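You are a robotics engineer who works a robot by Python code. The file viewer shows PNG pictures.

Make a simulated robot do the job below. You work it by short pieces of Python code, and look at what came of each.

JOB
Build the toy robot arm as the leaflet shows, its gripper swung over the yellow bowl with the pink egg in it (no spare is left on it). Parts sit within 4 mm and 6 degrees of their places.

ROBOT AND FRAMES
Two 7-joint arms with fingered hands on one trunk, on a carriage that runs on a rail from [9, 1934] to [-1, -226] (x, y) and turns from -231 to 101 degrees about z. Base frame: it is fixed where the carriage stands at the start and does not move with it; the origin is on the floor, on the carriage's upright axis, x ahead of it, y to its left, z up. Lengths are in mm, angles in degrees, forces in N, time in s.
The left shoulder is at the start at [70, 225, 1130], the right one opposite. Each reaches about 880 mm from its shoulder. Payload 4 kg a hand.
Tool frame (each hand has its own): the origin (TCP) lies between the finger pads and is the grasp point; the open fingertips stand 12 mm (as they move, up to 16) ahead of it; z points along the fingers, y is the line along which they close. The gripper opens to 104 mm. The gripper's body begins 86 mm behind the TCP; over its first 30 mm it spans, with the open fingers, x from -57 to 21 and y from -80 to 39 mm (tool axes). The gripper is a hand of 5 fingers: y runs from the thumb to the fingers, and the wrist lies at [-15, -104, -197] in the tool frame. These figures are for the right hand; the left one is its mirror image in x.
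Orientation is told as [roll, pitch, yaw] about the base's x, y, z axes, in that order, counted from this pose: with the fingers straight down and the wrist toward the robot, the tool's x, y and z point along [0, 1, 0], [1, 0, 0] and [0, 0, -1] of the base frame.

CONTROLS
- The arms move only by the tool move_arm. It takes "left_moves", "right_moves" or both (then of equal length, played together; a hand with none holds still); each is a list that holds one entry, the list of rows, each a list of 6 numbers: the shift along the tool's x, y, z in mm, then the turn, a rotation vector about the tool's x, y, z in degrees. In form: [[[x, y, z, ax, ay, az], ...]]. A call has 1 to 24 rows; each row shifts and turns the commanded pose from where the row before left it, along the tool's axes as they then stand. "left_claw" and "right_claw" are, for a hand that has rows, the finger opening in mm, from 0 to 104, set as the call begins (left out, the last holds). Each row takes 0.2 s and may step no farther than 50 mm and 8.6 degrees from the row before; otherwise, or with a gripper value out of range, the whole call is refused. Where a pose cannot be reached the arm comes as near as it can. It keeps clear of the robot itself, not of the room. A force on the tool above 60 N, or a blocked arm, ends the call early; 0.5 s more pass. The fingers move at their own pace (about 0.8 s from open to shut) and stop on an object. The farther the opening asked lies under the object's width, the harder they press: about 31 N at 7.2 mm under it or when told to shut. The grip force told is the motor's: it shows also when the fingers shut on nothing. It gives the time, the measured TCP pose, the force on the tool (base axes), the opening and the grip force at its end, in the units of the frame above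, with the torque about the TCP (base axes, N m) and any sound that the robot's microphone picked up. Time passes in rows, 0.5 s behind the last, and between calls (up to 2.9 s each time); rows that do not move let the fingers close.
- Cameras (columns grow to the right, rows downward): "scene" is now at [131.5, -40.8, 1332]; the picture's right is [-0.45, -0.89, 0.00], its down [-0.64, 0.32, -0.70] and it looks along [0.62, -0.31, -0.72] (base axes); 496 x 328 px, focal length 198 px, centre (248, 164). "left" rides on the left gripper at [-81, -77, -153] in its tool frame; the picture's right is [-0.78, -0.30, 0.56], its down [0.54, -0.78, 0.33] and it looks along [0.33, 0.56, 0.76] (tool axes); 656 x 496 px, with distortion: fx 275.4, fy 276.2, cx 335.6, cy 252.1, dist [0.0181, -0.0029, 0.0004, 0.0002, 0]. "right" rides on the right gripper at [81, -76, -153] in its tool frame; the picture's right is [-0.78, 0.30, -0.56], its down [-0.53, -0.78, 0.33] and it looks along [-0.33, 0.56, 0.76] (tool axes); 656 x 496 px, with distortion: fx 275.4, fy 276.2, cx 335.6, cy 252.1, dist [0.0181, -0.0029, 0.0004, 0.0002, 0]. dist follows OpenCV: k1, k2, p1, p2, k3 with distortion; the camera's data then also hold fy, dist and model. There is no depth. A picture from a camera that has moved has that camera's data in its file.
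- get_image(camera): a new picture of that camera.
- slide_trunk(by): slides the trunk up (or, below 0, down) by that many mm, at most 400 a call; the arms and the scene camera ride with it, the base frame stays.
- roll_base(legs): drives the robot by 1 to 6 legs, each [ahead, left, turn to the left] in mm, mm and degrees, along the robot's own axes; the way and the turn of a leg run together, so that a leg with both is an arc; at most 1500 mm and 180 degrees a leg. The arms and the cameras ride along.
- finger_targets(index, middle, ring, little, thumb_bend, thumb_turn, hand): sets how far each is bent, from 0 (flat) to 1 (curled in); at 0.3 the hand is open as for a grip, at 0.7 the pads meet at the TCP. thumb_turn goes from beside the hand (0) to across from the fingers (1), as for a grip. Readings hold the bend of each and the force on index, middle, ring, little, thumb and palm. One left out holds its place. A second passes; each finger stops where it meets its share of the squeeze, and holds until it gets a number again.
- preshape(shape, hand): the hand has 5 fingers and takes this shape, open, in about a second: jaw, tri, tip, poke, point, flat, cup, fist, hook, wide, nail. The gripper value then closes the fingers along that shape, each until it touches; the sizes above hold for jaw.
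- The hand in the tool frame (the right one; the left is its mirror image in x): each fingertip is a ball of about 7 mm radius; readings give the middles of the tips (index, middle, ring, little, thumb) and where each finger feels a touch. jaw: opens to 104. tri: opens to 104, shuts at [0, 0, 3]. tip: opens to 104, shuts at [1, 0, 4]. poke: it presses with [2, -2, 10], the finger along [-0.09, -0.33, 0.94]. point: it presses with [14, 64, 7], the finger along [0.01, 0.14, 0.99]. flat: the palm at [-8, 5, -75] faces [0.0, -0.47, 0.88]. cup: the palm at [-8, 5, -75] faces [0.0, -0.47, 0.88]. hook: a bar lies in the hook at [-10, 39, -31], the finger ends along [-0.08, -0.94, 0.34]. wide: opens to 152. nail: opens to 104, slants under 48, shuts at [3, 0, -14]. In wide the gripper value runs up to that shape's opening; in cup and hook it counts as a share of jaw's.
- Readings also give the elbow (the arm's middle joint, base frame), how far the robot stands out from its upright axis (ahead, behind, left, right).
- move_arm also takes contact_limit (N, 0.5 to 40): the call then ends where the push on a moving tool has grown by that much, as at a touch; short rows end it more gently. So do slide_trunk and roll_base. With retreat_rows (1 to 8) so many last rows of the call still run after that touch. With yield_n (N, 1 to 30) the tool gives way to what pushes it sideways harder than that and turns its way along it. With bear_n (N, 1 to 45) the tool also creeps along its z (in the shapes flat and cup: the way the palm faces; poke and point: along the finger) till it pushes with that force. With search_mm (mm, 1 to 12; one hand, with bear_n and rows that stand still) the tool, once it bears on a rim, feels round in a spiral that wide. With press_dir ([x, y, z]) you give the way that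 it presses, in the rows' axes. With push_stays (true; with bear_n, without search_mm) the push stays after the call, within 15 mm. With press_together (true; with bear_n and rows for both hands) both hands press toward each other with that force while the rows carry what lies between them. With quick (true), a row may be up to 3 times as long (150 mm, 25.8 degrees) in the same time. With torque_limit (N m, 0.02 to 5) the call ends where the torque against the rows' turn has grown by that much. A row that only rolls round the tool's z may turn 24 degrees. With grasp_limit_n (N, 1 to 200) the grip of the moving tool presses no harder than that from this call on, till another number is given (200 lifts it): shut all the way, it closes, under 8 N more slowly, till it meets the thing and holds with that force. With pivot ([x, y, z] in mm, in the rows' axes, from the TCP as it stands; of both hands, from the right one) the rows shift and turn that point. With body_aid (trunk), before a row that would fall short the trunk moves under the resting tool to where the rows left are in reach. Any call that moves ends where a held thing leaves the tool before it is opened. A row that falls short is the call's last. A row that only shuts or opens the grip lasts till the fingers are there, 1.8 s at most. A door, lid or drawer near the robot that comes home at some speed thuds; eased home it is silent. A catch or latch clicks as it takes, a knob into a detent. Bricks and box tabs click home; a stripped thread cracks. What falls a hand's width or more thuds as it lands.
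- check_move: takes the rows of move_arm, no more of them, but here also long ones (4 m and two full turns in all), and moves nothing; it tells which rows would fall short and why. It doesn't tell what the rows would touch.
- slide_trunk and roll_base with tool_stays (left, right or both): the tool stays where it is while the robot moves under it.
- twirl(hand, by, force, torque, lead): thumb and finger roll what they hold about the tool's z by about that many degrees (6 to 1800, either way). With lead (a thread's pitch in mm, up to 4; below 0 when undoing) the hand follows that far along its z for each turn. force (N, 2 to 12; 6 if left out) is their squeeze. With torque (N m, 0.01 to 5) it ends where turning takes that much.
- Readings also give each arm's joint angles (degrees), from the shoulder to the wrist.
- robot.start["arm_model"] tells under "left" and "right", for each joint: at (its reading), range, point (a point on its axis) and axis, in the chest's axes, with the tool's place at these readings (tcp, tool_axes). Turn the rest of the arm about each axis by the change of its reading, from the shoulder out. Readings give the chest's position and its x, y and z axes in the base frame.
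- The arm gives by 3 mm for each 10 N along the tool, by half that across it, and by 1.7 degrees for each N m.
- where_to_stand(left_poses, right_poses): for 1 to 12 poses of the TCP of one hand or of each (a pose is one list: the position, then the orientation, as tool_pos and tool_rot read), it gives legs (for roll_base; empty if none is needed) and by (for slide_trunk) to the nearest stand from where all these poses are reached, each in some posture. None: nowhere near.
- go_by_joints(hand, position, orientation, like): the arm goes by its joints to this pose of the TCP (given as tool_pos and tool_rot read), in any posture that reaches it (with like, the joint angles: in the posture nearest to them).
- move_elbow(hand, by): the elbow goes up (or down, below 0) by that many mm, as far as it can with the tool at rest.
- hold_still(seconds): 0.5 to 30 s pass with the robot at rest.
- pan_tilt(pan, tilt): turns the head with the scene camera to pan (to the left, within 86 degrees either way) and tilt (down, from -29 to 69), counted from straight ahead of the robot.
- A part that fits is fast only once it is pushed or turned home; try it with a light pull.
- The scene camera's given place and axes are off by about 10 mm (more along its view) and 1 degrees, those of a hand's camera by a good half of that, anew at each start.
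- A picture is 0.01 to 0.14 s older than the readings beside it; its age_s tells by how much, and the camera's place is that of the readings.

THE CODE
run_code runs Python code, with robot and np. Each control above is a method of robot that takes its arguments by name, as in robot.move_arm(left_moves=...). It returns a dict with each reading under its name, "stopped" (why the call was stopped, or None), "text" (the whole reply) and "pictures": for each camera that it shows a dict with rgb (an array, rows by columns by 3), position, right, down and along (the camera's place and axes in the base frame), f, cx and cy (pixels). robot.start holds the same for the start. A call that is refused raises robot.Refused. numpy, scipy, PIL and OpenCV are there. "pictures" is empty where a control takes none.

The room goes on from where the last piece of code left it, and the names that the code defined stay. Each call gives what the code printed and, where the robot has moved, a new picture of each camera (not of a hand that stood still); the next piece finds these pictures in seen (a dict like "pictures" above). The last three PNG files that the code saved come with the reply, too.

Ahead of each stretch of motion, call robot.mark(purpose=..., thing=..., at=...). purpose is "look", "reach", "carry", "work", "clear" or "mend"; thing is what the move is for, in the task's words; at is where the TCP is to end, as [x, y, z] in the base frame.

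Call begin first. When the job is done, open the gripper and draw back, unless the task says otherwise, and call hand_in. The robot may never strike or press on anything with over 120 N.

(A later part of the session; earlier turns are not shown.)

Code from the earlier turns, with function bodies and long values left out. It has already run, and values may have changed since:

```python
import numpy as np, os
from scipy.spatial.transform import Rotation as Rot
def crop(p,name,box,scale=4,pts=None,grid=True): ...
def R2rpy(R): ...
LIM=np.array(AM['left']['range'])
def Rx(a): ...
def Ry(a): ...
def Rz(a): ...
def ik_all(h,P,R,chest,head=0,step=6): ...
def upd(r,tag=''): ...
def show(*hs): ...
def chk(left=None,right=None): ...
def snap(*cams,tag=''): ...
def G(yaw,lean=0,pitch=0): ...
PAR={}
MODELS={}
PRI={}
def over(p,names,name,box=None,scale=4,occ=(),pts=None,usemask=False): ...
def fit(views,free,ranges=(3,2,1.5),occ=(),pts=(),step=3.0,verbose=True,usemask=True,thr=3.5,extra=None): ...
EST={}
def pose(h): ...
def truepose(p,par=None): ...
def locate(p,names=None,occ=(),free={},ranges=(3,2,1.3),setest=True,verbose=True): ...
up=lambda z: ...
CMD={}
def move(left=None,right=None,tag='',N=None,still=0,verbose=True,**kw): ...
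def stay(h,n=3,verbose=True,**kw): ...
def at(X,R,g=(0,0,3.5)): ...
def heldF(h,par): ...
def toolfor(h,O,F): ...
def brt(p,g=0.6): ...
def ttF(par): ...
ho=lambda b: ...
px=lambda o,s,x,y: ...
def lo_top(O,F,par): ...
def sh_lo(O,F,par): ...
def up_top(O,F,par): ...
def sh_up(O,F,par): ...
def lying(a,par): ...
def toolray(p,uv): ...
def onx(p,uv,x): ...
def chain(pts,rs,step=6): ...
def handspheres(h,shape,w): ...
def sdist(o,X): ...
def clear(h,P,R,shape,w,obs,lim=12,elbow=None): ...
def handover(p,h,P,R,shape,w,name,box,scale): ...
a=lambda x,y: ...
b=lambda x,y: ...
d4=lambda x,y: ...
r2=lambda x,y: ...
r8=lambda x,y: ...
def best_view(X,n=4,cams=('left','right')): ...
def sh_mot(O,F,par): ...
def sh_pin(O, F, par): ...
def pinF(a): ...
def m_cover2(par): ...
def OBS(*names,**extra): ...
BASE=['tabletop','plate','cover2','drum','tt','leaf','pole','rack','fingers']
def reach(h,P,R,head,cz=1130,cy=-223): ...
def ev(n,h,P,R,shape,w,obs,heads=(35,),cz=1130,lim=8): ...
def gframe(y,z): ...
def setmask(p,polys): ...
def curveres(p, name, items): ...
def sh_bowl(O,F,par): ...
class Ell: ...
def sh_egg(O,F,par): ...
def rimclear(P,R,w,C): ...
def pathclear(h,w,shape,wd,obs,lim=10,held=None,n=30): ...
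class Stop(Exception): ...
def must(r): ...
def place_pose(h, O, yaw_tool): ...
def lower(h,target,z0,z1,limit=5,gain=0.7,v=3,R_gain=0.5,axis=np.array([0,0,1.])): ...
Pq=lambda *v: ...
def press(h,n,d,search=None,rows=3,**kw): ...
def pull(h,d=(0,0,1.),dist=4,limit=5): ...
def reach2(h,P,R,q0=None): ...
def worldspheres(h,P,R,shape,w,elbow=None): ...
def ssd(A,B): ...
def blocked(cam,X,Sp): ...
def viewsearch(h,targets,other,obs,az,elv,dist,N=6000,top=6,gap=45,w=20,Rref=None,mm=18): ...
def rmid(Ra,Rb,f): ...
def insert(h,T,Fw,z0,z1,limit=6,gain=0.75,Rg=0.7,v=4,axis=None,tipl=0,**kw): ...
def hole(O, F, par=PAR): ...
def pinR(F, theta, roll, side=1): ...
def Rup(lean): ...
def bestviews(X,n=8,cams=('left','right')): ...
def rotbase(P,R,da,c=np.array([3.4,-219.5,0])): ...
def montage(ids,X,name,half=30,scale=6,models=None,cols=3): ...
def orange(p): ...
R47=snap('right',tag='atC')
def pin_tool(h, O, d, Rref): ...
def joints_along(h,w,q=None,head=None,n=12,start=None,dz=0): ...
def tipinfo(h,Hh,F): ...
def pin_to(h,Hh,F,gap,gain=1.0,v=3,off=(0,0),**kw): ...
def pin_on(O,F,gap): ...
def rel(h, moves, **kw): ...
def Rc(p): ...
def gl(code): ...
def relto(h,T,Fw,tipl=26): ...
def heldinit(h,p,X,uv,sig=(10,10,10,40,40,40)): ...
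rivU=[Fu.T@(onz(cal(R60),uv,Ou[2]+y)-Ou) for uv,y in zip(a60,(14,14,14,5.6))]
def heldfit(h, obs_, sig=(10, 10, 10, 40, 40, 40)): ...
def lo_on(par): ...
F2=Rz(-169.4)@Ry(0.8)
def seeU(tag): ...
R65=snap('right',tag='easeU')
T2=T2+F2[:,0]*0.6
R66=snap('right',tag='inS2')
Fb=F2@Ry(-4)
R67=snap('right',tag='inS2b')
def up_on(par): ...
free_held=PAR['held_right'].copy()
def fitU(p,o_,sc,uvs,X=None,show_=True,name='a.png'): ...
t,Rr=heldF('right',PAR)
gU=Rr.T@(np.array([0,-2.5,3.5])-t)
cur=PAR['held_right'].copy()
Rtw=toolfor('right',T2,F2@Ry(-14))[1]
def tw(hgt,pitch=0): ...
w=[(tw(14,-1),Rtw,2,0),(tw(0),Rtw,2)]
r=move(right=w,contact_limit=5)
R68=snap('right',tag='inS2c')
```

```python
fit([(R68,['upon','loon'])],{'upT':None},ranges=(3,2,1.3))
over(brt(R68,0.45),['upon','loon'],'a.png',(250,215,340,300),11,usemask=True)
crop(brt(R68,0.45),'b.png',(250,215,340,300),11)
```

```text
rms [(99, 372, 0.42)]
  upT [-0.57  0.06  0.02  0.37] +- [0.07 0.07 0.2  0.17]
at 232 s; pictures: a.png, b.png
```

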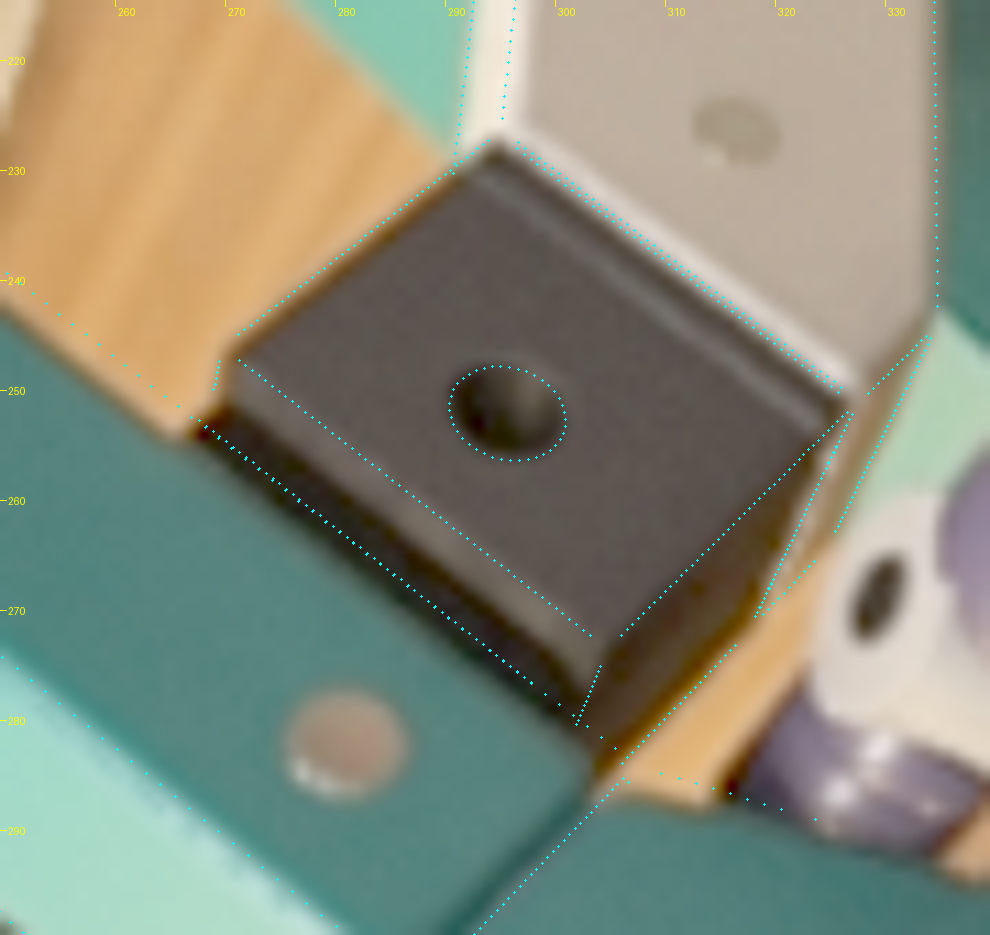

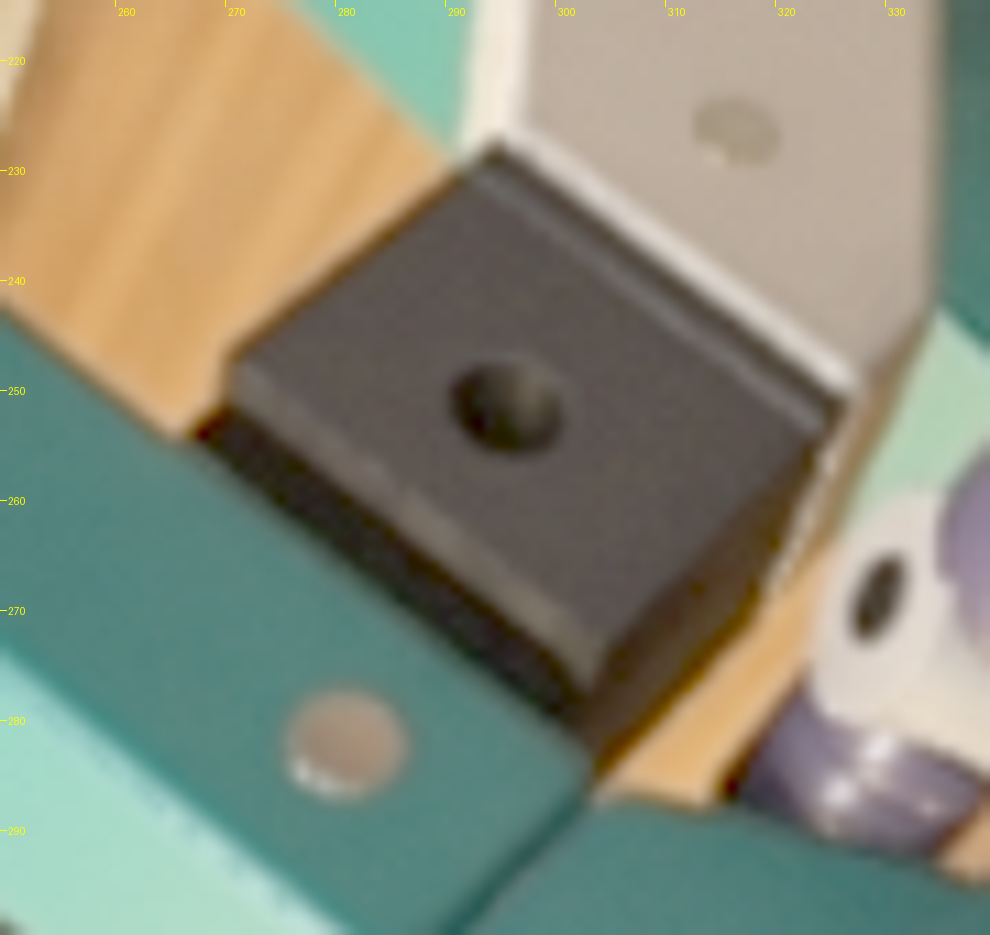

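```python
tt0=PAR['tt'][0]; sv=PAR['loT'].copy(),PAR['upT'].copy()
PAR['loT']=np.array([1.0,0.8,0,0]); PAR['upT']=np.zeros(4)
MODELS['greenon']=lambda par:sh_mot(up_on(par)[0]+up_on(par)[1]@np.array([par['upa'][6],0,par['upa'][2]+1]),up_on(par)[1],par)
for H_ in (-169,-150,-135,-120,-105,-90):
    PAR['tt'][0]=H_; O,F=lo_on(PAR); Hh=hole(lo_top(O,F,PAR),F); Ou_,Fu_=up_on(PAR); Hh3=hole(up_top(Ou_,Fu_,PAR),Fu_)
    ob=OBS(*BASE,'loon','upon','greenon','bowlsolid')
    for nm,Hx in (('pin2',Hh),('pin3',Hh3)):
        out=[]
        for th in (50,65,80):
            for roll in (-60,-30,0,30,60,90):
                R=pinR(F,th,roll,1); Pe=at(Hx-F[:,1]*11,R); m1,L,q,e=reach('right',Pe,R,20,1140); m2=reach('right',Pe-F[:,1]*35,R,20,1140)[0]
                if min(m1,m2)>8:
                    cl=[c for c in clear('right',Pe,R,'tip',16,ob,10,e) if not (c[0]>1.5 and c[1] in ('index','thumb'))]
                    if not cl or min(c[0] for c in cl)>4: out.append((int(min(m1,m2)),th,roll,np.round(q).astype(int).tolist()))
        print(H_,nm,sorted(out,reverse=True)[:3])
PAR['tt'][0]=tt0; PAR['loT'],PAR['upT']=sv
```

```text
-169 pin2 [(32, 80, 60, [107, 52, -110, 111, 72, -79, -102]), (27, 65, 60, [112, 41, -120, 105, 76, -84, -88]), (24, 80, 30, [111, 41, -116, 84, 106, -90, -126])]
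-169 pin3 [(26, 80, 30, [117, 50, -119, 109, 106, -87, -112]), (20, 65, 30, [119, 38, -127, 105, 108, -90, -101]), (18, 65, 60, [121, 42, -128, 126, 77, -83, -72])]
-150 pin2 [(28, 65, 60, [106, 54, -111, 115, 66, -82, -107]), (26, 80, 60, [106, 63, -109, 115, 72, -71, -126]), (25, 80, 30, [114, 45, -119, 91, 103, -88, -144])]
-150 pin3 [(23, 80, 30, [119, 59, -120, 113, 99, -90, -135]), (19, 65, 30, [117, 52, -121, 114, 94, -96, -119]), (16, 50, 30, [119, 41, -129, 112, 95, -97, -105])]
-135 pin2 [(23, 80, 60, [115, 68, -120, 115, 79, -62, -148]), (23, 50, 60, [104, 55, -111, 117, 59, -86, -108]), (22, 65, 60, [105, 63, -109, 118, 65, -75, -127])]
-135 pin3 [(19, 65, 30, [118, 61, -121, 118, 85, -95, -138]), (16, 80, 30, [107, 68, -105, 113, 91, -98, -156]), (16, 50, 30, [121, 51, -131, 119, 82, -96, -120])]
-120 pin2 [(20, 65, 60, [115, 69, -121, 117, 70, -63, -148]), (20, 50, 30, [115, 45, -125, 106, 77, -91, -139]), (18, 50, 60, [113, 63, -122, 120, 58, -72, -124])]
-120 pin3 [(18, 80, 90, [-2, 31, 37, 118, 70, -88, 147]), (15, 50, 30, [117, 64, -124, 122, 68, -96, -141]), (13, 80, 60, [129, -7, 129, 118, -90, -59, 45])]
-105 pin2 [(20, 65, 90, [15, 23, 24, 113, 55, -91, 150]), (18, 50, 30, [115, 53, -124, 112, 68, -86, -154]), (17, 50, 60, [114, 71, -122, 119, 60, -61, -146])]
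-105 pin3 [(37, 80, 90, [-18, 68, 24, 99, 111, -61, 126]), (25, 65, 90, [2, 35, 35, 110, 72, -87, 144]), (22, 80, 60, [12, 69, 5, 104, 83, -89, 146])]
-90 pin2 [(37, 65, 90, [35, 81, -43, 99, 119, -41, 131]), (34, 80, 60, [104, 72, -108, 92, 108, -65, 133]), (22, 50, -60, [23, 0, -14, 90, -96, -88, 87])]
-90 pin3 [(46, 65, 90, [-4, 71, 10, 90, 115, -62, 122]), (42, 80, 60, [91, 81, -91, 86, 108, -73, 120]), (39, 80, 90, [21, 73, -16, 75, 125, -75, 104])]
at 232 s; pictures: none, as the robot has not moved
```

```python
PAR['loT']=np.array([1.0,0.9,-0.5,-0.4]); PAR['upT']=np.array([0.2,0.2,0,0.3])
Ou_,Fu_=up_on(PAR); print(Ou_,T2)
TC=ttF(PAR)[0]
obs=OBS(*BASE,'bowlsolid','redon','loon','pin1','upon','green','pinA','pinB','blue','knob')
P0,R0_=pose('right')
Hn=np.degrees(np.arctan2(Fu_[1,0],Fu_[0,0])); print(Hn)
RS=G(Hn+90,22); gS=Ou_+Fu_@np.array([2,0,10.5]); PS=at(gS,RS)
Ppre=PS-RS[:,2]*45
w=[(P0-R0_[:,2]*42,R0_,12),(np.array([625,-400,1030.]),rmid(R0_,RS,0.35),28),(np.array([625,-345,1050.]),rmid(R0_,RS,0.8),28),(Ppre,RS,18)]
pathclear('right',w,'tri',28,obs,14,n=60)
pathclear('right',w[:1]+w[1:]+[(PS,RS,10)],'tri',48,obs,14,n=60)
def swingpose(P,R,da): return TC+Rz(da)@(P-TC),Rz(da)@R
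ws=[(*swingpose(PS,RS,a),20) for a in np.arange(10,81,10)]
joints_along('right',w+[(PS,RS,10)]+ws,n=20)
c=chk(right=w+[(PS,RS,10)])
```

```text
[ 657.36 -328.14  969.89] [ 656.81 -330.89  971.42]
-169.39713580767955
path: [(3.8, ('thumb', 'upon'), 0), (4.9, ('middle', 'upon'), 4), (6.8, ('index', 'upon'), 2), (7.5, ('index', 'loon'), 0), (13.3, ('ring', 'upon'), 0)]
path: [(4.5, ('index', 'loon'), 0), (10.8, ('thumb', 'upon'), 58), (11.1, ('index', 'upon'), 57), (11.4, ('middle', 'upon'), 55), (13.8, ('ring', 'upon'), 0)]
[ 613. -354.  966.] [ 12.  29.  27. 109.  74. -93. 114.] [ 271. -548.  858.] 416
[ 610. -374.  968.] [ 10.  31.  29. 108.  77. -93. 113.] [ 266. -560.  862.] 420
[ 612. -386.  982.] [ 12.  35.  28. 110.  74. -97. 116.] [ 281. -574.  877.] 413
[ 618. -393. 1004.] [  18.   42.   22.  112.   69. -102.  121.] [ 309. -597.  911.] 402
[ 623. -391. 1025.] [  27.   47.   13.  114.   63. -108.  126.] [ 340. -607.  947.] 395
[ 625. -382. 1035.] [  38.   50.   -1.  115.   57. -115.  131.] [ 369. -604.  980.] 390
[ 625. -366. 1042.] [  56.   59.  -29.  115.   61. -113.  141.] [ 390. -625. 1054.] 389
[ 626. -353. 1044.] [  82.   60.  -62.  113.   63. -114.  148.] [ 411. -616. 1123.] 397
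[ 630. -339. 1039.] [  99.   55.  -86.  110.   66. -114.  154.] [ 428. -588. 1176.] 412
[ 638. -333. 1023.] [ 107.   48. -102.  106.   67. -114.  157.] [ 442. -554. 1208.] 429
[ 644. -331. 1008.] [ 105.   47. -102.  105.   65. -113.  157.] [ 445. -550. 1199.] 434
[ 651. -330.  992.] [ 103.   47. -102.  104.   64. -111.  157.] [ 448. -548. 1191.] 438
[ 656. -335.  984.] [ 104.   50. -104.  107.   60. -105.  150.] [ 438. -568. 1191.] 424
[ 660. -343.  984.] [ 104.   56. -103.  111.   56.  -98.  140.] [ 422. -597. 1184.] 407
[ 665. -350.  984.] [ 103.   62. -102.  113.   53.  -90.  128.] [ 403. -623. 1177.] 398
[ 671. -356.  984.] [ 102.   67. -101.  113.   53.  -80.  116.] [ 385. -645. 1169.] 398
[ 679. -361.  984.] [101.  70. -99. 111.  55. -71. 102.] [ 371. -660. 1162.] 407
[ 687. -364.  984.] [ 99.  73. -97. 108.  61. -62.  86.] [ 361. -669. 1156.] 423
[ 696. -365.  984.] [ 95.  73. -93. 102.  70. -55.  68.] [ 359. -671. 1150.] 446
[ 700. -365.  984.] [ 97.  73. -95.  99.  76. -52.  58.] [ 360. -670. 1153.] 459
check (22 rows): every row is in reach
right fingertips at the last pose, as now bent (base frame): [[667.0, -336.0, 982.0], [650.0, -342.0, 976.0], [607.0, -331.0, 1034.0], [594.0, -332.0, 1036.0], [653.0, -312.0, 980.0]]
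at 232 s; pictures: scene
```

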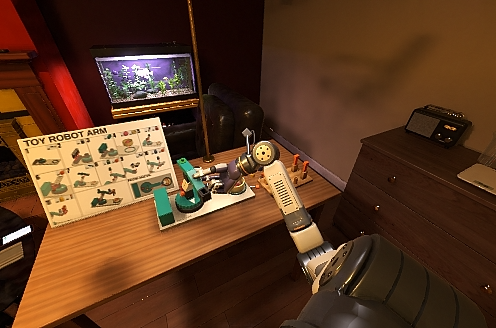

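```python
Pa=P0-R0_[:,2]*42
for dz in (90,140):
    print('dz',dz)
    w2=[(np.array([622,-360,1075.]),rmid(R0_,RS,0.55),28),(Ppre,RS,20)]
    joints_along('right',w2+[(PS,RS,10)]+ws,n=12,start=(Pa+up(dz),R0_),dz=dz)
    for nm,P_,R_ in (('green',[535,-668,795],G(-10)),('greenon',TC+[0,-4,175],G(0)),('pinA',[668,-594,789],G(-26,-20)),('pin2',[677,-360,955],pinR(Rz(-90),65,75,1)),('pin3',[677,-460,950],pinR(Rz(-90),65,75,1))):
        ev(nm,'right',at(np.array(P_,float),R_),R_,'tip',30,OBS('tabletop'),heads=(20,),cz=1140+dz,lim=3)
```

```text
dz 90
[ 610. -378. 1060.] [ 11.  37.  25. 112.  71. -95. 118.] [ 277. -586.  973.] 403
[ 616. -369. 1067.] [  20.   43.   12.  117.   58. -103.  126.] [ 317. -596. 1006.] 381
[ 622. -359. 1066.] [  33.   46.   -6.  118.   47. -113.  131.] [ 360. -590. 1041.] 376
[ 629. -347. 1052.] [  53.   54.  -40.  115.   46. -114.  144.] [ 398. -601. 1117.] 388
[ 636. -337. 1031.] [  84.   51.  -85.  109.   53. -114.  157.] [ 440. -571. 1207.] 416
[ 644. -331. 1008.] [  83.   48.  -89.  105.   50. -114.  158.] [ 449. -552. 1202.] 434
[ 654. -331.  984.] [  80.   48.  -89.  104.   47. -109.  155.] [ 446. -555. 1191.] 439
[ 660. -344.  984.] [ 82.  57. -92. 110.  42. -96. 141.] [ 423. -598. 1200.] 412
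[ 669. -354.  984.] [ 85.  64. -96. 112.  41. -79. 125.] [ 396. -634. 1213.] 403
[ 680. -361.  984.] [ 83.  70. -94. 109.  44. -62. 105.] [ 372. -659. 1213.] 414
[ 693. -365.  984.] [ 81.  73. -92. 103.  56. -47.  79.] [ 361. -668. 1212.] 444
[ 700. -365.  984.] [ 84.  72. -95.  98.  68. -41.  63.] [ 363. -667. 1217.] 464
green:  [h20 m42 L449 [-19, 27, 42, 101, 34, -65, -1]] []
greenon:  [h20 m44 L458 [93, 59, -97, 99, 56, -68, 69]] []
pinA:  [h20 m48 L525 [56, 66, -87, 82, 34, -67, 78]] [(1.9, 'index', 'tabletop'), (2.3, 'thumb', 'tabletop')]
pin2:  [h20 m34 L463 [13, 42, 6, 98, 66, -80, 136]] []
pin3:  [h20 m51 L494 [21, 82, -36, 90, 113, -44, 121]] []
dz 140
[ 610. -378. 1098.] [ 11.  34.  26. 112.  69. -96. 116.] [ 273. -574. 1013.] 405
[ 616. -369. 1086.] [  16.   39.   14.  116.   55. -101.  122.] [ 300. -585. 1036.] 383
[ 622. -359. 1072.] [  25.   43.   -3.  118.   41. -109.  128.] [ 335. -583. 1061.] 376
[ 629. -347. 1052.] [  39.   47.  -29.  115.   34. -114.  137.] [ 376. -584. 1107.] 389
[ 636. -337. 1031.] [  70.   50.  -76.  108.   43. -114.  155.] [ 432. -569. 1204.] 421
[ 644. -331. 1008.] [  70.   47.  -80.  103.   41. -113.  155.] [ 441. -549. 1199.] 442
[ 654. -331.  984.] [  68.   47.  -81.  101.   38. -109.  153.] [ 437. -552. 1190.] 450
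[ 660. -344.  984.] [ 66.  55. -81. 107.  33. -95. 139.] [ 414. -595. 1199.] 423
[ 669. -354.  984.] [ 66.  63. -81. 109.  33. -79. 124.] [ 390. -632. 1212.] 414
[ 680. -361.  984.] [ 67.  68. -83. 107.  37. -60. 107.] [ 371. -655. 1227.] 425
[ 693. -365.  984.] [ 71.  71. -88. 100.  50. -43.  82.] [ 364. -663. 1240.] 454
[ 700. -365.  984.] [ 74.  71. -91.  95.  62. -36.  65.] [ 367. -662. 1244.] 474
green:  [h20 m46 L477 [-17, 23, 41, 95, 32, -59, -6]] []
greenon:  [h20 m45 L463 [85, 58, -96, 98, 51, -65, 72]] []
pinA:  [h20 m52 L550 [51, 61, -86, 74, 31, -62, 81]] [(1.9, 'index', 'tabletop'), (2.3, 'thumb', 'tabletop')]
pin2:  [h20 m40 L479 [10, 40, 4, 94, 65, -74, 132]] []
pin3:  [h20 m54 L510 [13, 76, -29, 86, 109, -44, 118]] []
at 232 s; pictures: none, as the robot has not moved
```

```python
def sols(h,P,R,cz,head=20,k=8):
    qs,el,L=ik_all(h,P,R,np.array([0,-222,cz],float),head,step=12); m=np.minimum(qs-LIM[:,0],LIM[:,1]-qs).min(1) if len(qs) else []
    return [(int(m[i]),np.round(qs[i]).astype(int).tolist(),int(el[i][2])) for i in np.argsort([e[2] for e in el]) if qs[i,5]<0 and qs[i,1]<88][::2][:k]
for cz in (1140,1280):
    for lean in (22,40,55):
        R=G(Hn+90,lean); P=at(gS,R); print(cz,lean,sols('right',P,R,cz)); 
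        P2,R2_=swingpose(P,R,79); print('      end',sols('right',P2,R2_,cz,k=4))
for lean in (22,40,55):
    R=G(Hn+90,lean); print(lean,clear('right',at(gS,R),R,'tri',26,obs,12))
```

```text
1140 22 [(1, [43, -11, 7, 104, -60, -113, 66], 910), (2, [98, 47, -97, 104, 61, -113, 156], 1173), (8, [122, 40, -129, 104, 77, -95, 164], 1271)]
      end [(8, [42, 16, 20, 100, 19, -107, 14], 911), (6, [46, 7, 28, 100, 9, -109, 4], 919), (5, [51, 0, 35, 100, -2, -109, -6], 936), (6, [56, -7, 44, 100, -12, -108, -16], 963)]
1140 40 [(6, [33, -3, -3, 115, -49, -108, 84], 864), (0, [34, -23, 12, 115, -63, -91, 72], 890)]
      end [(17, [36, 21, 25, 99, 40, -98, 24], 895), (23, [32, 29, 18, 99, 48, -91, 31], 901), (31, [30, 38, 11, 99, 55, -84, 36], 917), (39, [28, 46, 4, 99, 62, -76, 41], 943)]
1140 55 [(19, [23, -4, -4, 121, -49, -94, 96], 835), (9, [23, -14, 3, 121, -55, -85, 89], 843), (1, [31, 26, -25, 121, -26, -114, 122], 882), (9, [115, 44, -132, 121, 44, -100, -162], 1237)]
      end [(27, [30, 23, 27, 96, 55, -88, 29], 881), (34, [26, 31, 21, 96, 62, -80, 33], 889), (43, [23, 40, 14, 96, 69, -72, 37], 908), (48, [20, 48, 8, 96, 76, -63, 40], 935)]
1280 22 [(7, [27, -2, -1, 100, -44, -107, 88], 985), (12, [27, -11, 7, 100, -53, -100, 81], 991), (4, [68, 45, -81, 100, 39, -111, 155], 1187), (3, [93, 43, -114, 100, 57, -97, 168], 1283)]
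      end [(27, [26, 13, 22, 97, 21, -88, 9], 991), (31, [23, 21, 15, 97, 28, -84, 18], 997), (36, [21, 29, 7, 97, 35, -79, 26], 1012), (41, [21, 38, -1, 97, 41, -73, 33], 1036)]
1280 40 [(20, [16, -3, -3, 108, -46, -92, 100], 959), (10, [16, -12, 5, 108, -52, -84, 94], 966), (1, [18, -21, 13, 108, -58, -76, 88], 983), (3, [29, 33, -37, 108, -11, -111, 136], 1031), (3, [47, 45, -63, 108, 10, -111, 157], 1115), (4, [99, 40, -130, 108, 46, -92, -167], 1307)]
      end [(35, [21, 17, 25, 92, 42, -80, 14], 987), (41, [18, 25, 18, 92, 49, -74, 20], 996), (48, [16, 33, 11, 92, 55, -67, 26], 1013), (51, [15, 42, 3, 92, 61, -59, 31], 1039)]
1280 55 [(20, [8, -3, -3, 111, -51, -77, 114], 946), (10, [8, -13, 4, 111, -55, -68, 108], 953), (0, [9, -22, 11, 111, -59, -60, 102], 970), (13, [21, 33, -37, 111, -25, -102, 146], 1013), (5, [40, 45, -64, 111, -6, -107, 166], 1092), (16, [92, 40, -130, 111, 30, -99, -154], 1277)]
      end [(35, [22, 13, 34, 87, 52, -79, 9], 981), (29, [27, 7, 43, 87, 45, -86, 3], 987), (23, [33, 2, 51, 87, 36, -91, -3], 1001), (19, [39, -3, 60, 87, 27, -96, -10], 1023)]
22 [(-0.2, 'thumb', 'upon'), (0.1, 'index', 'upon'), (0.5, 'middle', 'upon'), (5.0, 'middle', 'loon'), (7.3, 'thumb', 'loon'), (9.9, 'index', 'loon')]
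40 [(-0.2, 'thumb', 'upon'), (0.1, 'index', 'upon'), (0.5, 'middle', 'upon'), (3.5, 'middle', 'loon'), (7.2, 'thumb', 'loon'), (8.8, 'ring', 'upon')]
55 [(-0.6, 'little', 'upon'), (-0.4, 'ring', 'upon'), (-0.2, 'thumb', 'upon'), (0.1, 'index', 'upon'), (0.5, 'middle', 'upon'), (2.7, 'middle', 'loon'), (7.0, 'thumb', 'loon')]
at 232 s; pictures: none, as the robot has not moved
```

```python
cT=Ou_+Fu_@np.array([4,0,19.2])
for cz in (1140,1230):
  for yaw,lean in ((-20,35),(0,35),(0,50),(20,40)):
    R=G(yaw,lean); P=at(cT+up(7.5),R)
    R2_=G(yaw+25,lean); P2=at(swingpose(cT,R,79)[0]+up(7.5),R2_)
    print(cz,yaw,lean,sols('right',P,R,cz,k=4),'\n      end',sols('right',P2,R2_,cz,k=3),clear('right',P,R,'tri',0,obs,12))
```

```text
1140 -20 35 [(10, [32, 16, 14, 119, 18, -105, 47], 874), (14, [30, 26, 8, 119, 26, -101, 57], 886), (19, [29, 36, 2, 119, 33, -95, 66], 909), (24, [29, 46, -4, 119, 39, -89, 75], 942)] 
      end [(12, [41, 22, 23, 96, 39, -103, 18], 915), (18, [38, 30, 16, 96, 48, -97, 25], 921), (25, [35, 39, 9, 96, 56, -89, 31], 936)] [(-5.0, 'middle', 'upon'), (0.1, 'thumb', 'upon'), (5.0, 'index', 'upon')]
1140 0 35 [(6, [37, 14, 23, 111, 31, -108, 25], 887), (2, [41, 5, 30, 111, 21, -112, 15], 896), (27, [29, 42, 5, 111, 54, -87, 48], 928), (0, [60, -16, 54, 111, -12, -115, -18], 984)] 
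      end [(9, [47, 28, 19, 81, 53, -106, 3], 948), (16, [44, 35, 11, 81, 63, -99, 7], 955), (31, [44, 50, -8, 81, 81, -84, 12], 993)] [(-5.1, 'middle', 'upon'), (0.2, 'thumb', 'upon'), (5.0, 'index', 'upon')]
1140 0 50 [(17, [30, 17, 27, 109, 47, -98, 33], 869), (10, [35, 9, 33, 109, 38, -104, 25], 875), (4, [41, 1, 40, 109, 29, -110, 16], 891), (0, [47, -6, 48, 109, 19, -114, 7], 918)] 
      end [(8, [47, 25, 27, 74, 58, -107, 5], 945), (2, [51, 19, 35, 74, 47, -113, 0], 952), (29, [41, 45, 1, 74, 88, -86, 11], 971)] [(-6.8, 'middle', 'upon'), (0.0, 'thumb', 'upon'), (6.9, 'index', 'upon')]
1140 20 40 [(7, [39, 21, 23, 97, 52, -108, 15], 907), (15, [36, 29, 16, 97, 61, -100, 20], 912), (32, [32, 46, 2, 97, 77, -83, 27], 952), (47, [37, 63, -19, 97, 92, -64, 29], 1025)] 
      end [(4, [57, 32, 10, 58, 66, -110, -13], 999), (16, [57, 43, -11, 58, 88, -99, -10], 1019), (28, [64, 53, -37, 58, 109, -87, -12], 1060)] [(-5.8, 'middle', 'upon'), (0.1, 'thumb', 'upon'), (5.7, 'index', 'upon')]
1230 -20 35 [(22, [22, 5, 21, 118, 11, -92, 35], 922), (18, [26, -4, 28, 118, 5, -94, 24], 932), (10, [31, -13, 35, 118, -1, -94, 14], 952), (2, [38, -21, 44, 118, -8, -93, 3], 983)] 
      end [(22, [30, 20, 24, 94, 40, -92, 13], 964), (28, [27, 28, 17, 94, 48, -86, 19], 972), (35, [25, 36, 10, 94, 55, -79, 25], 989)] [(-5.0, 'middle', 'upon'), (0.1, 'thumb', 'upon'), (5.0, 'index', 'upon')]
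1230 0 35 [(19, [25, 11, 24, 109, 31, -96, 20], 936), (14, [29, 3, 31, 109, 24, -100, 11], 942), (11, [35, -5, 39, 109, 15, -104, 1], 958), (9, [41, -12, 47, 109, 6, -105, -9], 985)] 
      end [(11, [40, 19, 29, 79, 43, -104, -9], 998), (6, [45, 12, 37, 79, 32, -108, -16], 1006), (3, [50, 7, 46, 79, 20, -112, -23], 1022)] [(-5.1, 'middle', 'upon'), (0.2, 'thumb', 'upon'), (5.0, 'index', 'upon')]
1230 0 50 [(28, [19, 14, 28, 106, 48, -86, 25], 926), (36, [15, 23, 21, 106, 54, -78, 31], 934), (38, [12, 32, 15, 106, 59, -70, 36], 953), (38, [9, 41, 9, 106, 64, -62, 42], 980)] 
      end [(14, [39, 23, 29, 70, 58, -100, -4], 1000), (9, [43, 17, 37, 70, 48, -106, -9], 1005), (4, [47, 12, 46, 70, 36, -111, -14], 1017)] [(-6.8, 'middle', 'upon'), (0.0, 'thumb', 'upon'), (6.9, 'index', 'upon')]
1230 20 40 [(16, [29, 18, 24, 95, 52, -98, 7], 958), (24, [25, 26, 17, 95, 60, -91, 12], 965), (32, [23, 35, 10, 95, 68, -83, 16], 982), (40, [22, 43, 2, 95, 75, -74, 19], 1008)] 
      end [(5, [50, 25, 22, 55, 53, -109, -25], 1050), (1, [53, 20, 32, 55, 41, -113, -29], 1053), (21, [48, 41, -9, 55, 86, -93, -19], 1072)] [(-5.8, 'middle', 'upon'), (0.1, 'thumb', 'upon'), (5.7, 'index', 'upon')]
at 232 s; pictures: none, as the robot has not moved
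```

```python
P0,R0_=pose('right')
Rr0=rmid(R0_,toolfor('right',T2,F2)[1],0.0)
robot.mark(purpose='clear',thing='teal upper link',at=[float(x) for x in P0-R0_[:,2]*45+up(90)])
r=stay('right',2,right_claw=29)
w=[(P0-R0_[:,2]*48,R0_,12)]
r=must(move(right=w))
R69=snap('right',tag='up_rel'); R69['mask']=R47['mask']
r=robot.slide_trunk(by=90); upd(r); EST['right']=None; EST['left']=None; CMD['right']=None; CMD['left']=None; show('right'); must(r)
R70=snap('right',tag='up_rel2'); R70['mask']=R47['mask']
over(R69,['upon','loon','tt'],'a.png',(150,100,480,420),3.5,usemask=True,occ=['upon','loon'])
over(R70,['upon','loon','tt'],'b.png',(150,100,480,420),3.5,usemask=True,occ=['upon','loon'])
```

```text
t 233.5 stopped: None chest [-1.6, -222.1, 1140.3] [-3.5, -222.8, 19.9]
right [614.6, -341.1, 965.0] [95.0, 70.1, -6.2] F [-0.6, -0.3, 0.1] M [-0.03, 0.02, -0.01] w 29.6 gf 0.1 tri ff [0.0, 0.1, 0.1, 0.1, 0.0, 0.1] 
   q [12.0, 29.4, 24.6, 109.3, 73.5, -91.2, 115.5] el [272.9, -548.5, 859.9]
   tips [[8.9, 22.4, 3.7], [-9.2, 22.5, 3.4], [1.1, -22.9, 2.7]]
t 234.9 stopped: None chest [-1.5, -222.1, 1140.3] [-3.5, -222.7, 19.9]
right [605.1, -389.0, 964.4] [95.0, 70.1, -6.2] F [0.0, 1.4, 0.1] M [0.02, 0.01, -0.01] w 29.6 gf 0.1 tri ff [0.0, 0.1, 0.1, 0.1, 0.1, 0.0] 
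   q [8.6, 32.0, 31.2, 107.4, 78.3, -93.9, 111.5] el [261.5, -566.5, 863.7]
t 236.6 stopped: None chest [-0.6, -220.9, 1228.1] [-3.5, -222.7, 19.9]
right [606.9, -389.8, 1055.2] [95.1, 70.1, -6.2] F [0.8, -0.3, -0.3] M [-0.01, -0.02, 0.01] w 29.6 gf 0.1 tri ff [0.0, 0.0, 0.0, 0.1, 0.0, 0.0] 
   q [9.0, 31.9, 31.3, 107.5, 78.2, -94.3, 111.7] el [264.7, -565.4, 949.6]
at 237 s; pictures: scene, right, left, a.png, b.png
```

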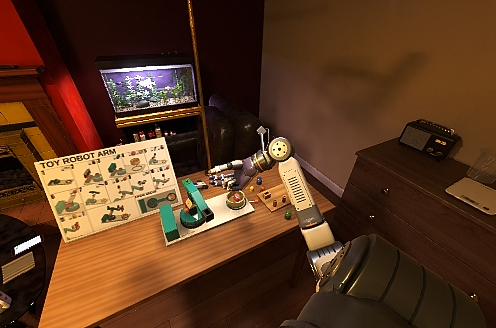

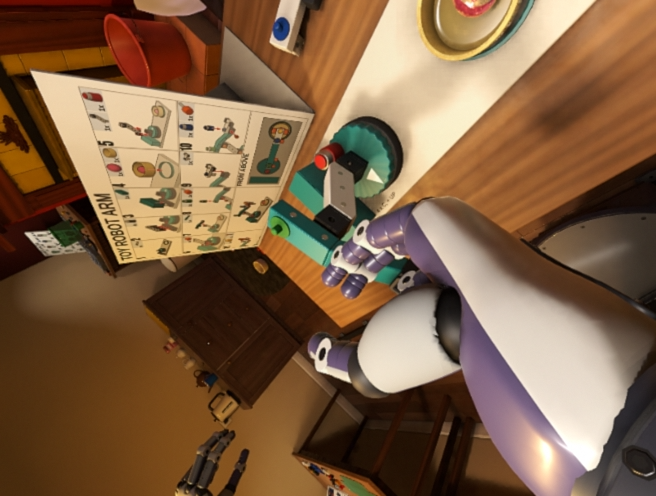

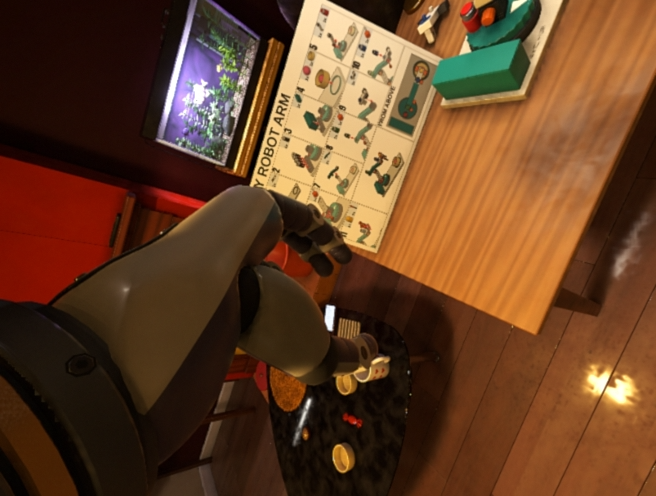

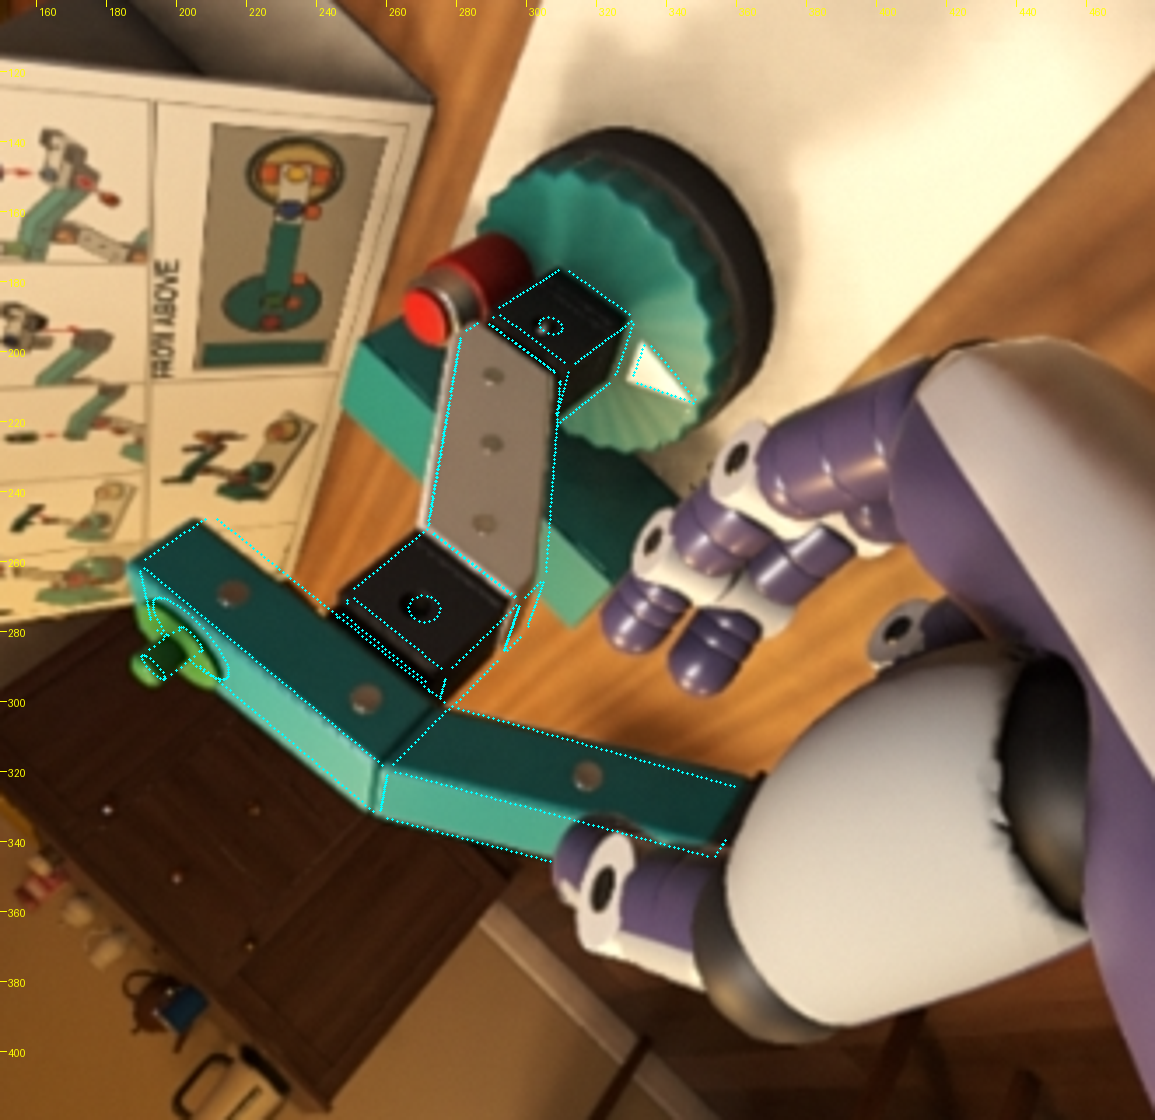

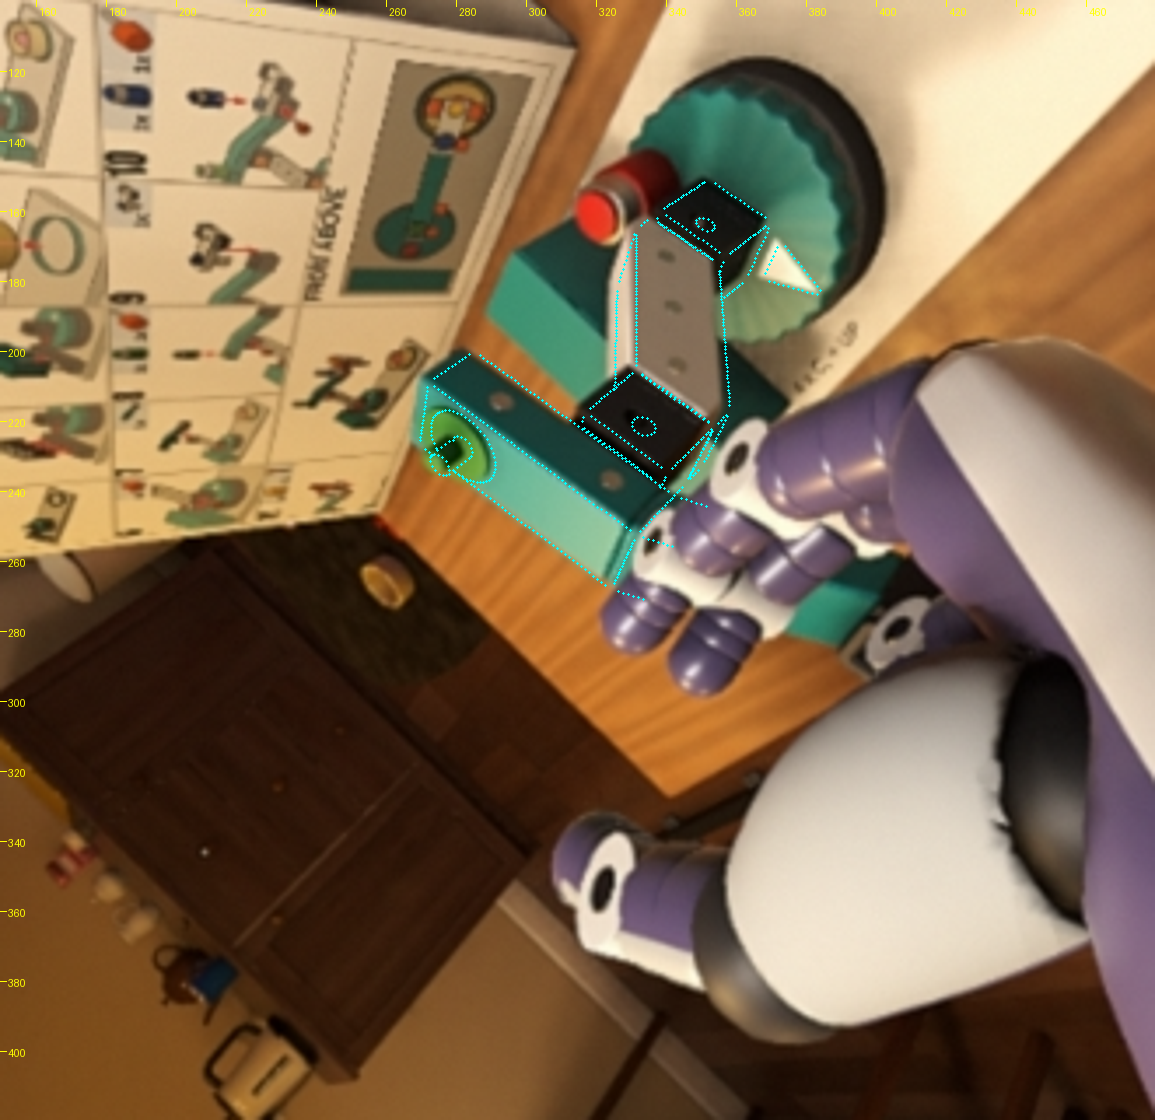

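```python
locate(R69,['plate','leaf','cover2','drum'],occ=['upon','loon'],setest=False,verbose=False)
locate(R70,['plate','leaf','cover2','drum','bowlon'],occ=['upon','loon'])
fit([(R69,['upon','loon','tt','redon']),(R70,['upon','loon','tt','redon'])],{'tt':None,'loT':None,'upT':None},ranges=(3,2,1.3))
Ou_,Fu_=up_on(PAR); cT=Ou_+Fu_@np.array([2,0,19.2]); print(cT)
RS=G(-15,25); gt=(-3,2,3.5)
P0,R0_=pose('right')
w=[(np.array([635,-362,1050.]),rmid(R0_,RS,0.6),28),(at(cT+up(18),RS,gt),RS,16)]
obs=OBS(*BASE,'bowlsolid','redon','loon','pin1','upon')
pathclear('right',w,'tri',15,obs,25); c=chk(right=w)
robot.mark(purpose='reach',thing='teal upper link',at=[float(x) for x in at(cT+up(8),RS,gt)])
r=move(right=w,right_claw=0,grasp_limit_n=12)
R71=snap('right',tag='overTop'); 
setmask(R71,[[(311,322),(318,300),(322,285),(345,258),(372,232),(410,195),(656,190),(656,496),(540,496),(470,400),(455,372),(380,390),(360,382),(348,360),(325,352),(317,340)]])
over(R71,['upon','loon','tt','cover2','plate'],'a.png',(0,0,656,496),1.8,usemask=True,occ=['upon','loon']); print(r['right_fingertips'])
```

```text
rms [(101, 513, 0.26)]
  i_101 [ 1.08  1.61 -0.8  -0.01  0.14  0.04] +- [0.25 0.19 0.16 0.03 0.03 0.02]
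  tool [ 606.79 -390.57 1054.77] [94.51 70.14 -6.62] | minus est [-0.11 -0.77 -0.43] | minus reading [-0.11 -0.77 -0.43]
rms [(100, 470, 0.44), (101, 350, 0.41)]
  tt [-169.24] +- [0.2]
  loT [ 0.69  0.49  0.1  -0.18] +- [0.18 0.05 0.18 0.37]
  upT [ 0.36  2.03 -2.6   0.01] +- [0.13 0.14 0.31 0.37]
[ 655.01 -329.08  989.1 ]
path: [(8.0, ('middle', 'upon'), 29), (12.1, ('thumb', 'upon'), 29), (13.9, ('index', 'upon'), 29)]
check (16 rows): every row is in reach
right fingertips at the last pose, as now bent (base frame): [[677.0, -322.0, 1012.0], [673.0, -338.0, 1005.0], [634.0, -369.0, 1052.0], [630.0, -381.0, 1052.0], [631.0, -319.0, 1009.0]]
t 240.3 stopped: None chest [-1.1, -220.9, 1228.1] [-3.5, -222.7, 19.9]
right [653.3, -325.1, 1010.9] [25.3, 0.2, -15.1] F [0.5, -0.5, -0.6] M [0.02, -0.02, 0.0] w 0.1 gf 12.2 tri ff [0.0, 0.0, 0.0, 0.1, 0.0, 0.1] 
   q [26.7, 48.0, -13.9, 115.0, 35.5, -83.8, 70.1] el [338.6, -603.9, 1028.7]
[[9.7, 3.3, 3.3], [-8.6, 2.2, 3.3], [-24.5, -5.4, -66.1], [-37.2, -6.4, -69.8], [0.2, -3.7, 2.0]]
at 240 s; pictures: scene, right, a.png
```

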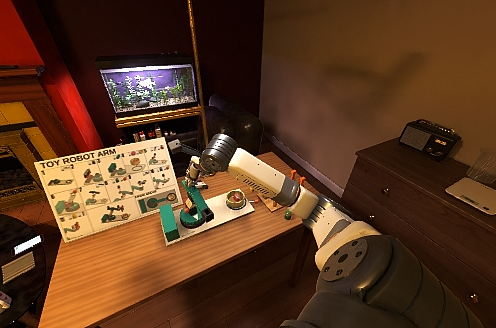

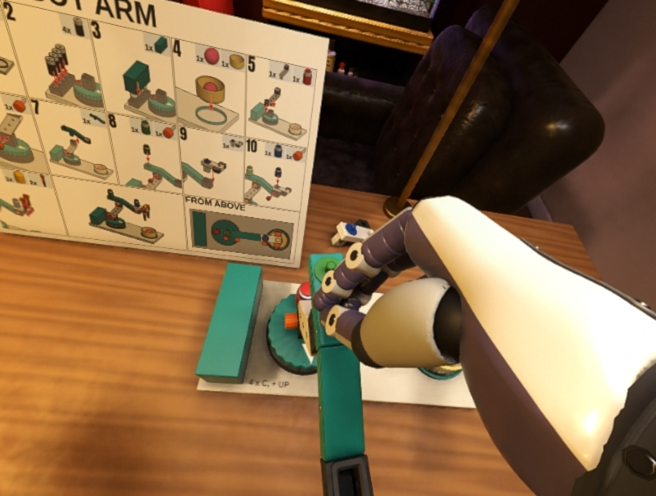

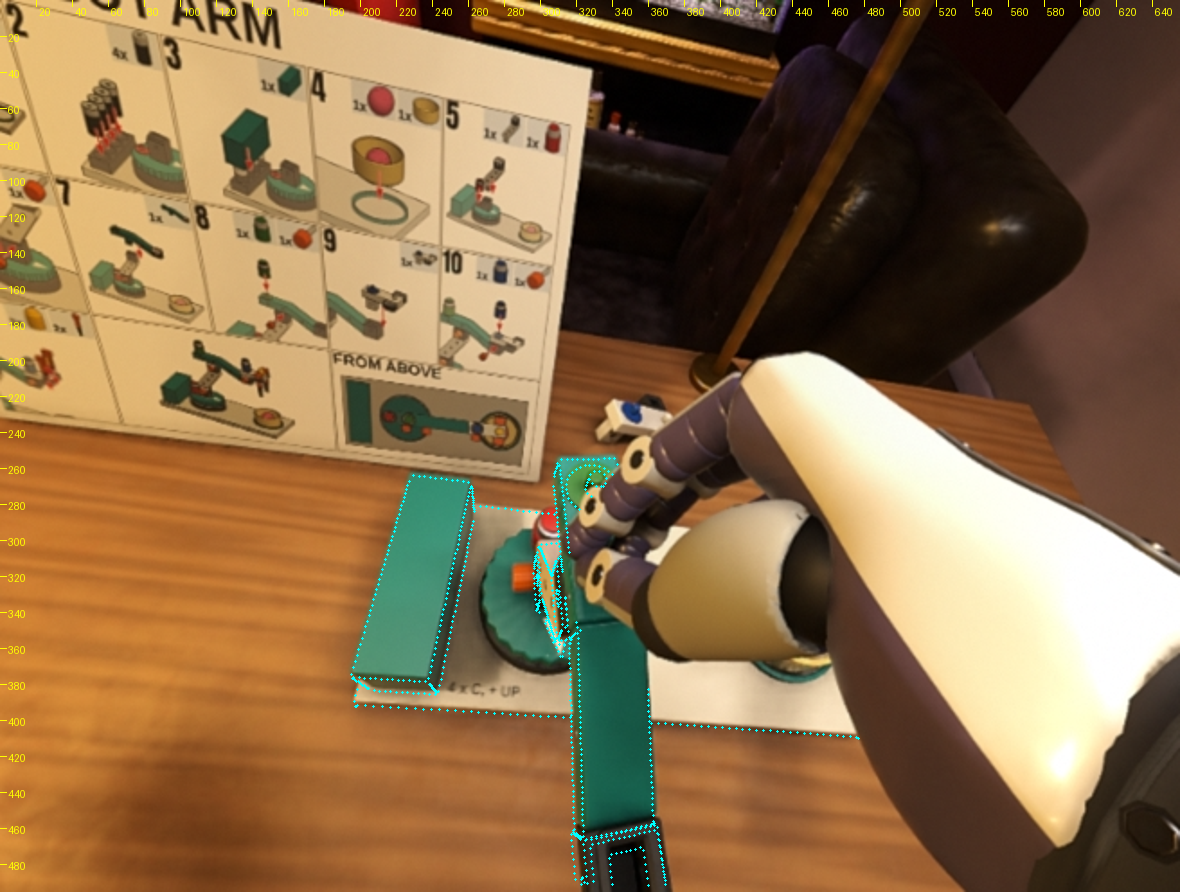

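```python
locate(R71,['plate','leaf','cover2','drum'],occ=['upon','loon'])
fit([(R69,['upon','loon','tt','redon']),(R70,['upon','loon','tt','redon']),(R71,['upon','loon','pin1'])],{'tt':None,'loT':None,'upT':None,'pin1':None},ranges=(3,2,1.3))
over(R71,['upon','loon','tt','pin1'],'b.png',(265,280,345,370),11,usemask=True,occ=['upon','loon'])
Ou_,Fu_=up_on(PAR); cT=Ou_+Fu_@np.array([1,0,19.2]); print(cT)
gt=(-3.5,0.5,3)
robot.mark(purpose='work',thing='teal upper link',at=[float(x) for x in at(cT+up(8),RS,gt)])
r=move(right=[(at(cT+up(12),RS,gt),RS,3,0),(at(cT+up(2),RS,gt),RS,2)],contact_limit=4)
r=press('right',8,[0,0,-1],rows=4); print(r['right_fingertips'])
R72=snap('right',tag='pressTop'); R72['mask']=R71['mask']
locate(R72,['plate','leaf','cover2','drum'],occ=['upon','loon'])
fit([(R72,['upon','loon','tt'])],{'tt':None,'upT':None},ranges=(3,2,1.3))
over(R72,['upon','loon','tt','cover2'],'a.png',(180,230,440,496),4.5,usemask=True,occ=['upon','loon'])
```

```text
rms [(102, 421, 0.25)]
  i_102 [ 0.58  0.9  -1.57 -0.04  0.01 -0.12] +- [0.27 0.35 0.14 0.04 0.04 0.02]
  tool [ 653.05 -326.14 1010.67] [ 25.24   0.15 -15.16] | minus est [-0.31  0.32 -0.61] | minus reading [-0.25 -1.04 -0.23]
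rms [(100, 484, 0.47), (101, 347, 0.42), (102, 282, 0.43)]
  tt [-169.3] +- [0.2]
  loT [1.2  0.56 0.07 0.65] +- [0.1  0.02 0.1  0.29]
  upT [ 0.17  2.19 -2.41 -0.8 ] +- [0.1  0.08 0.19 0.22]
  pin1 [0.16] +- [0.21]
[ 655.84 -329.44  989.4 ]
  >> ["stopped in row 6 (right hand): the force on the tool changed by as much as was asked; the commanded pose now lies on the row's line, as far along as the tool got"]
  (off target by [-1.25 -0.33 10.2 ] 0.4 )
t 242.0 stopped: stopped in row 6 (right hand): the force on the tool changed by as much as was asked; the commanded pose now lies on the row's line, as far along as the tool got chest [-0.8, -221.3, 1227.8] [-3.5, -222.8, 19.9]
right [654.6, -327.8, 1005.8] [24.7, -0.1, -15.2] F [0.0, 0.6, 1.5] M [-0.03, -0.01, 0.01] w 0.1 gf 12.3 tri ff [0.0, 0.1, 0.0, 0.0, 0.0, 0.0] 
   q [26.3, 48.0, -14.1, 114.4, 34.9, -83.1, 69.6] el [338.4, -603.6, 1026.1]
  >> []
t 243.1 stopped: None chest [-1.8, -221.9, 1227.6] [-3.5, -222.8, 19.9]
right [655.5, -327.0, 1004.2] [24.9, -0.4, -15.1] F [1.6, 0.7, 7.6] M [-0.05, 0.0, 0.02] w 0.1 gf 12.5 tri ff [0.1, 13.4, 0.1, 0.1, 0.0, 0.0] 
   q [25.9, 48.0, -14.0, 114.4, 34.5, -82.5, 69.7] el [336.5, -604.7, 1029.8]
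moved [ 0.9  0.8 -1.6]
[[9.7, 3.3, 3.3], [-8.6, 0.8, 2.4], [-24.5, -5.4, -66.1], [-37.2, -6.4, -69.8], [1.5, -3.3, 1.6]]
rms [(103, 429, 0.27)]
  i_103 [ 0.23  1.02 -0.4  -0.1   0.04  0.  ] +- [0.27 0.34 0.14 0.04 0.04 0.02]
  tool [ 656.   -328.89 1004.87] [ 24.8   -0.47 -15.22] | minus est [ 0.5  -1.89  0.67] | minus reading [ 0.5  -1.89  0.67]
rms [(103, 355, 0.47)]
  tt [-167.58] +- [0.1]
  upT [-0.04  3.25 -2.01 -2.21] +- [0.23 0.22 0.2  0.15]
at 243 s; pictures: scene, right, b.png, a.png
```

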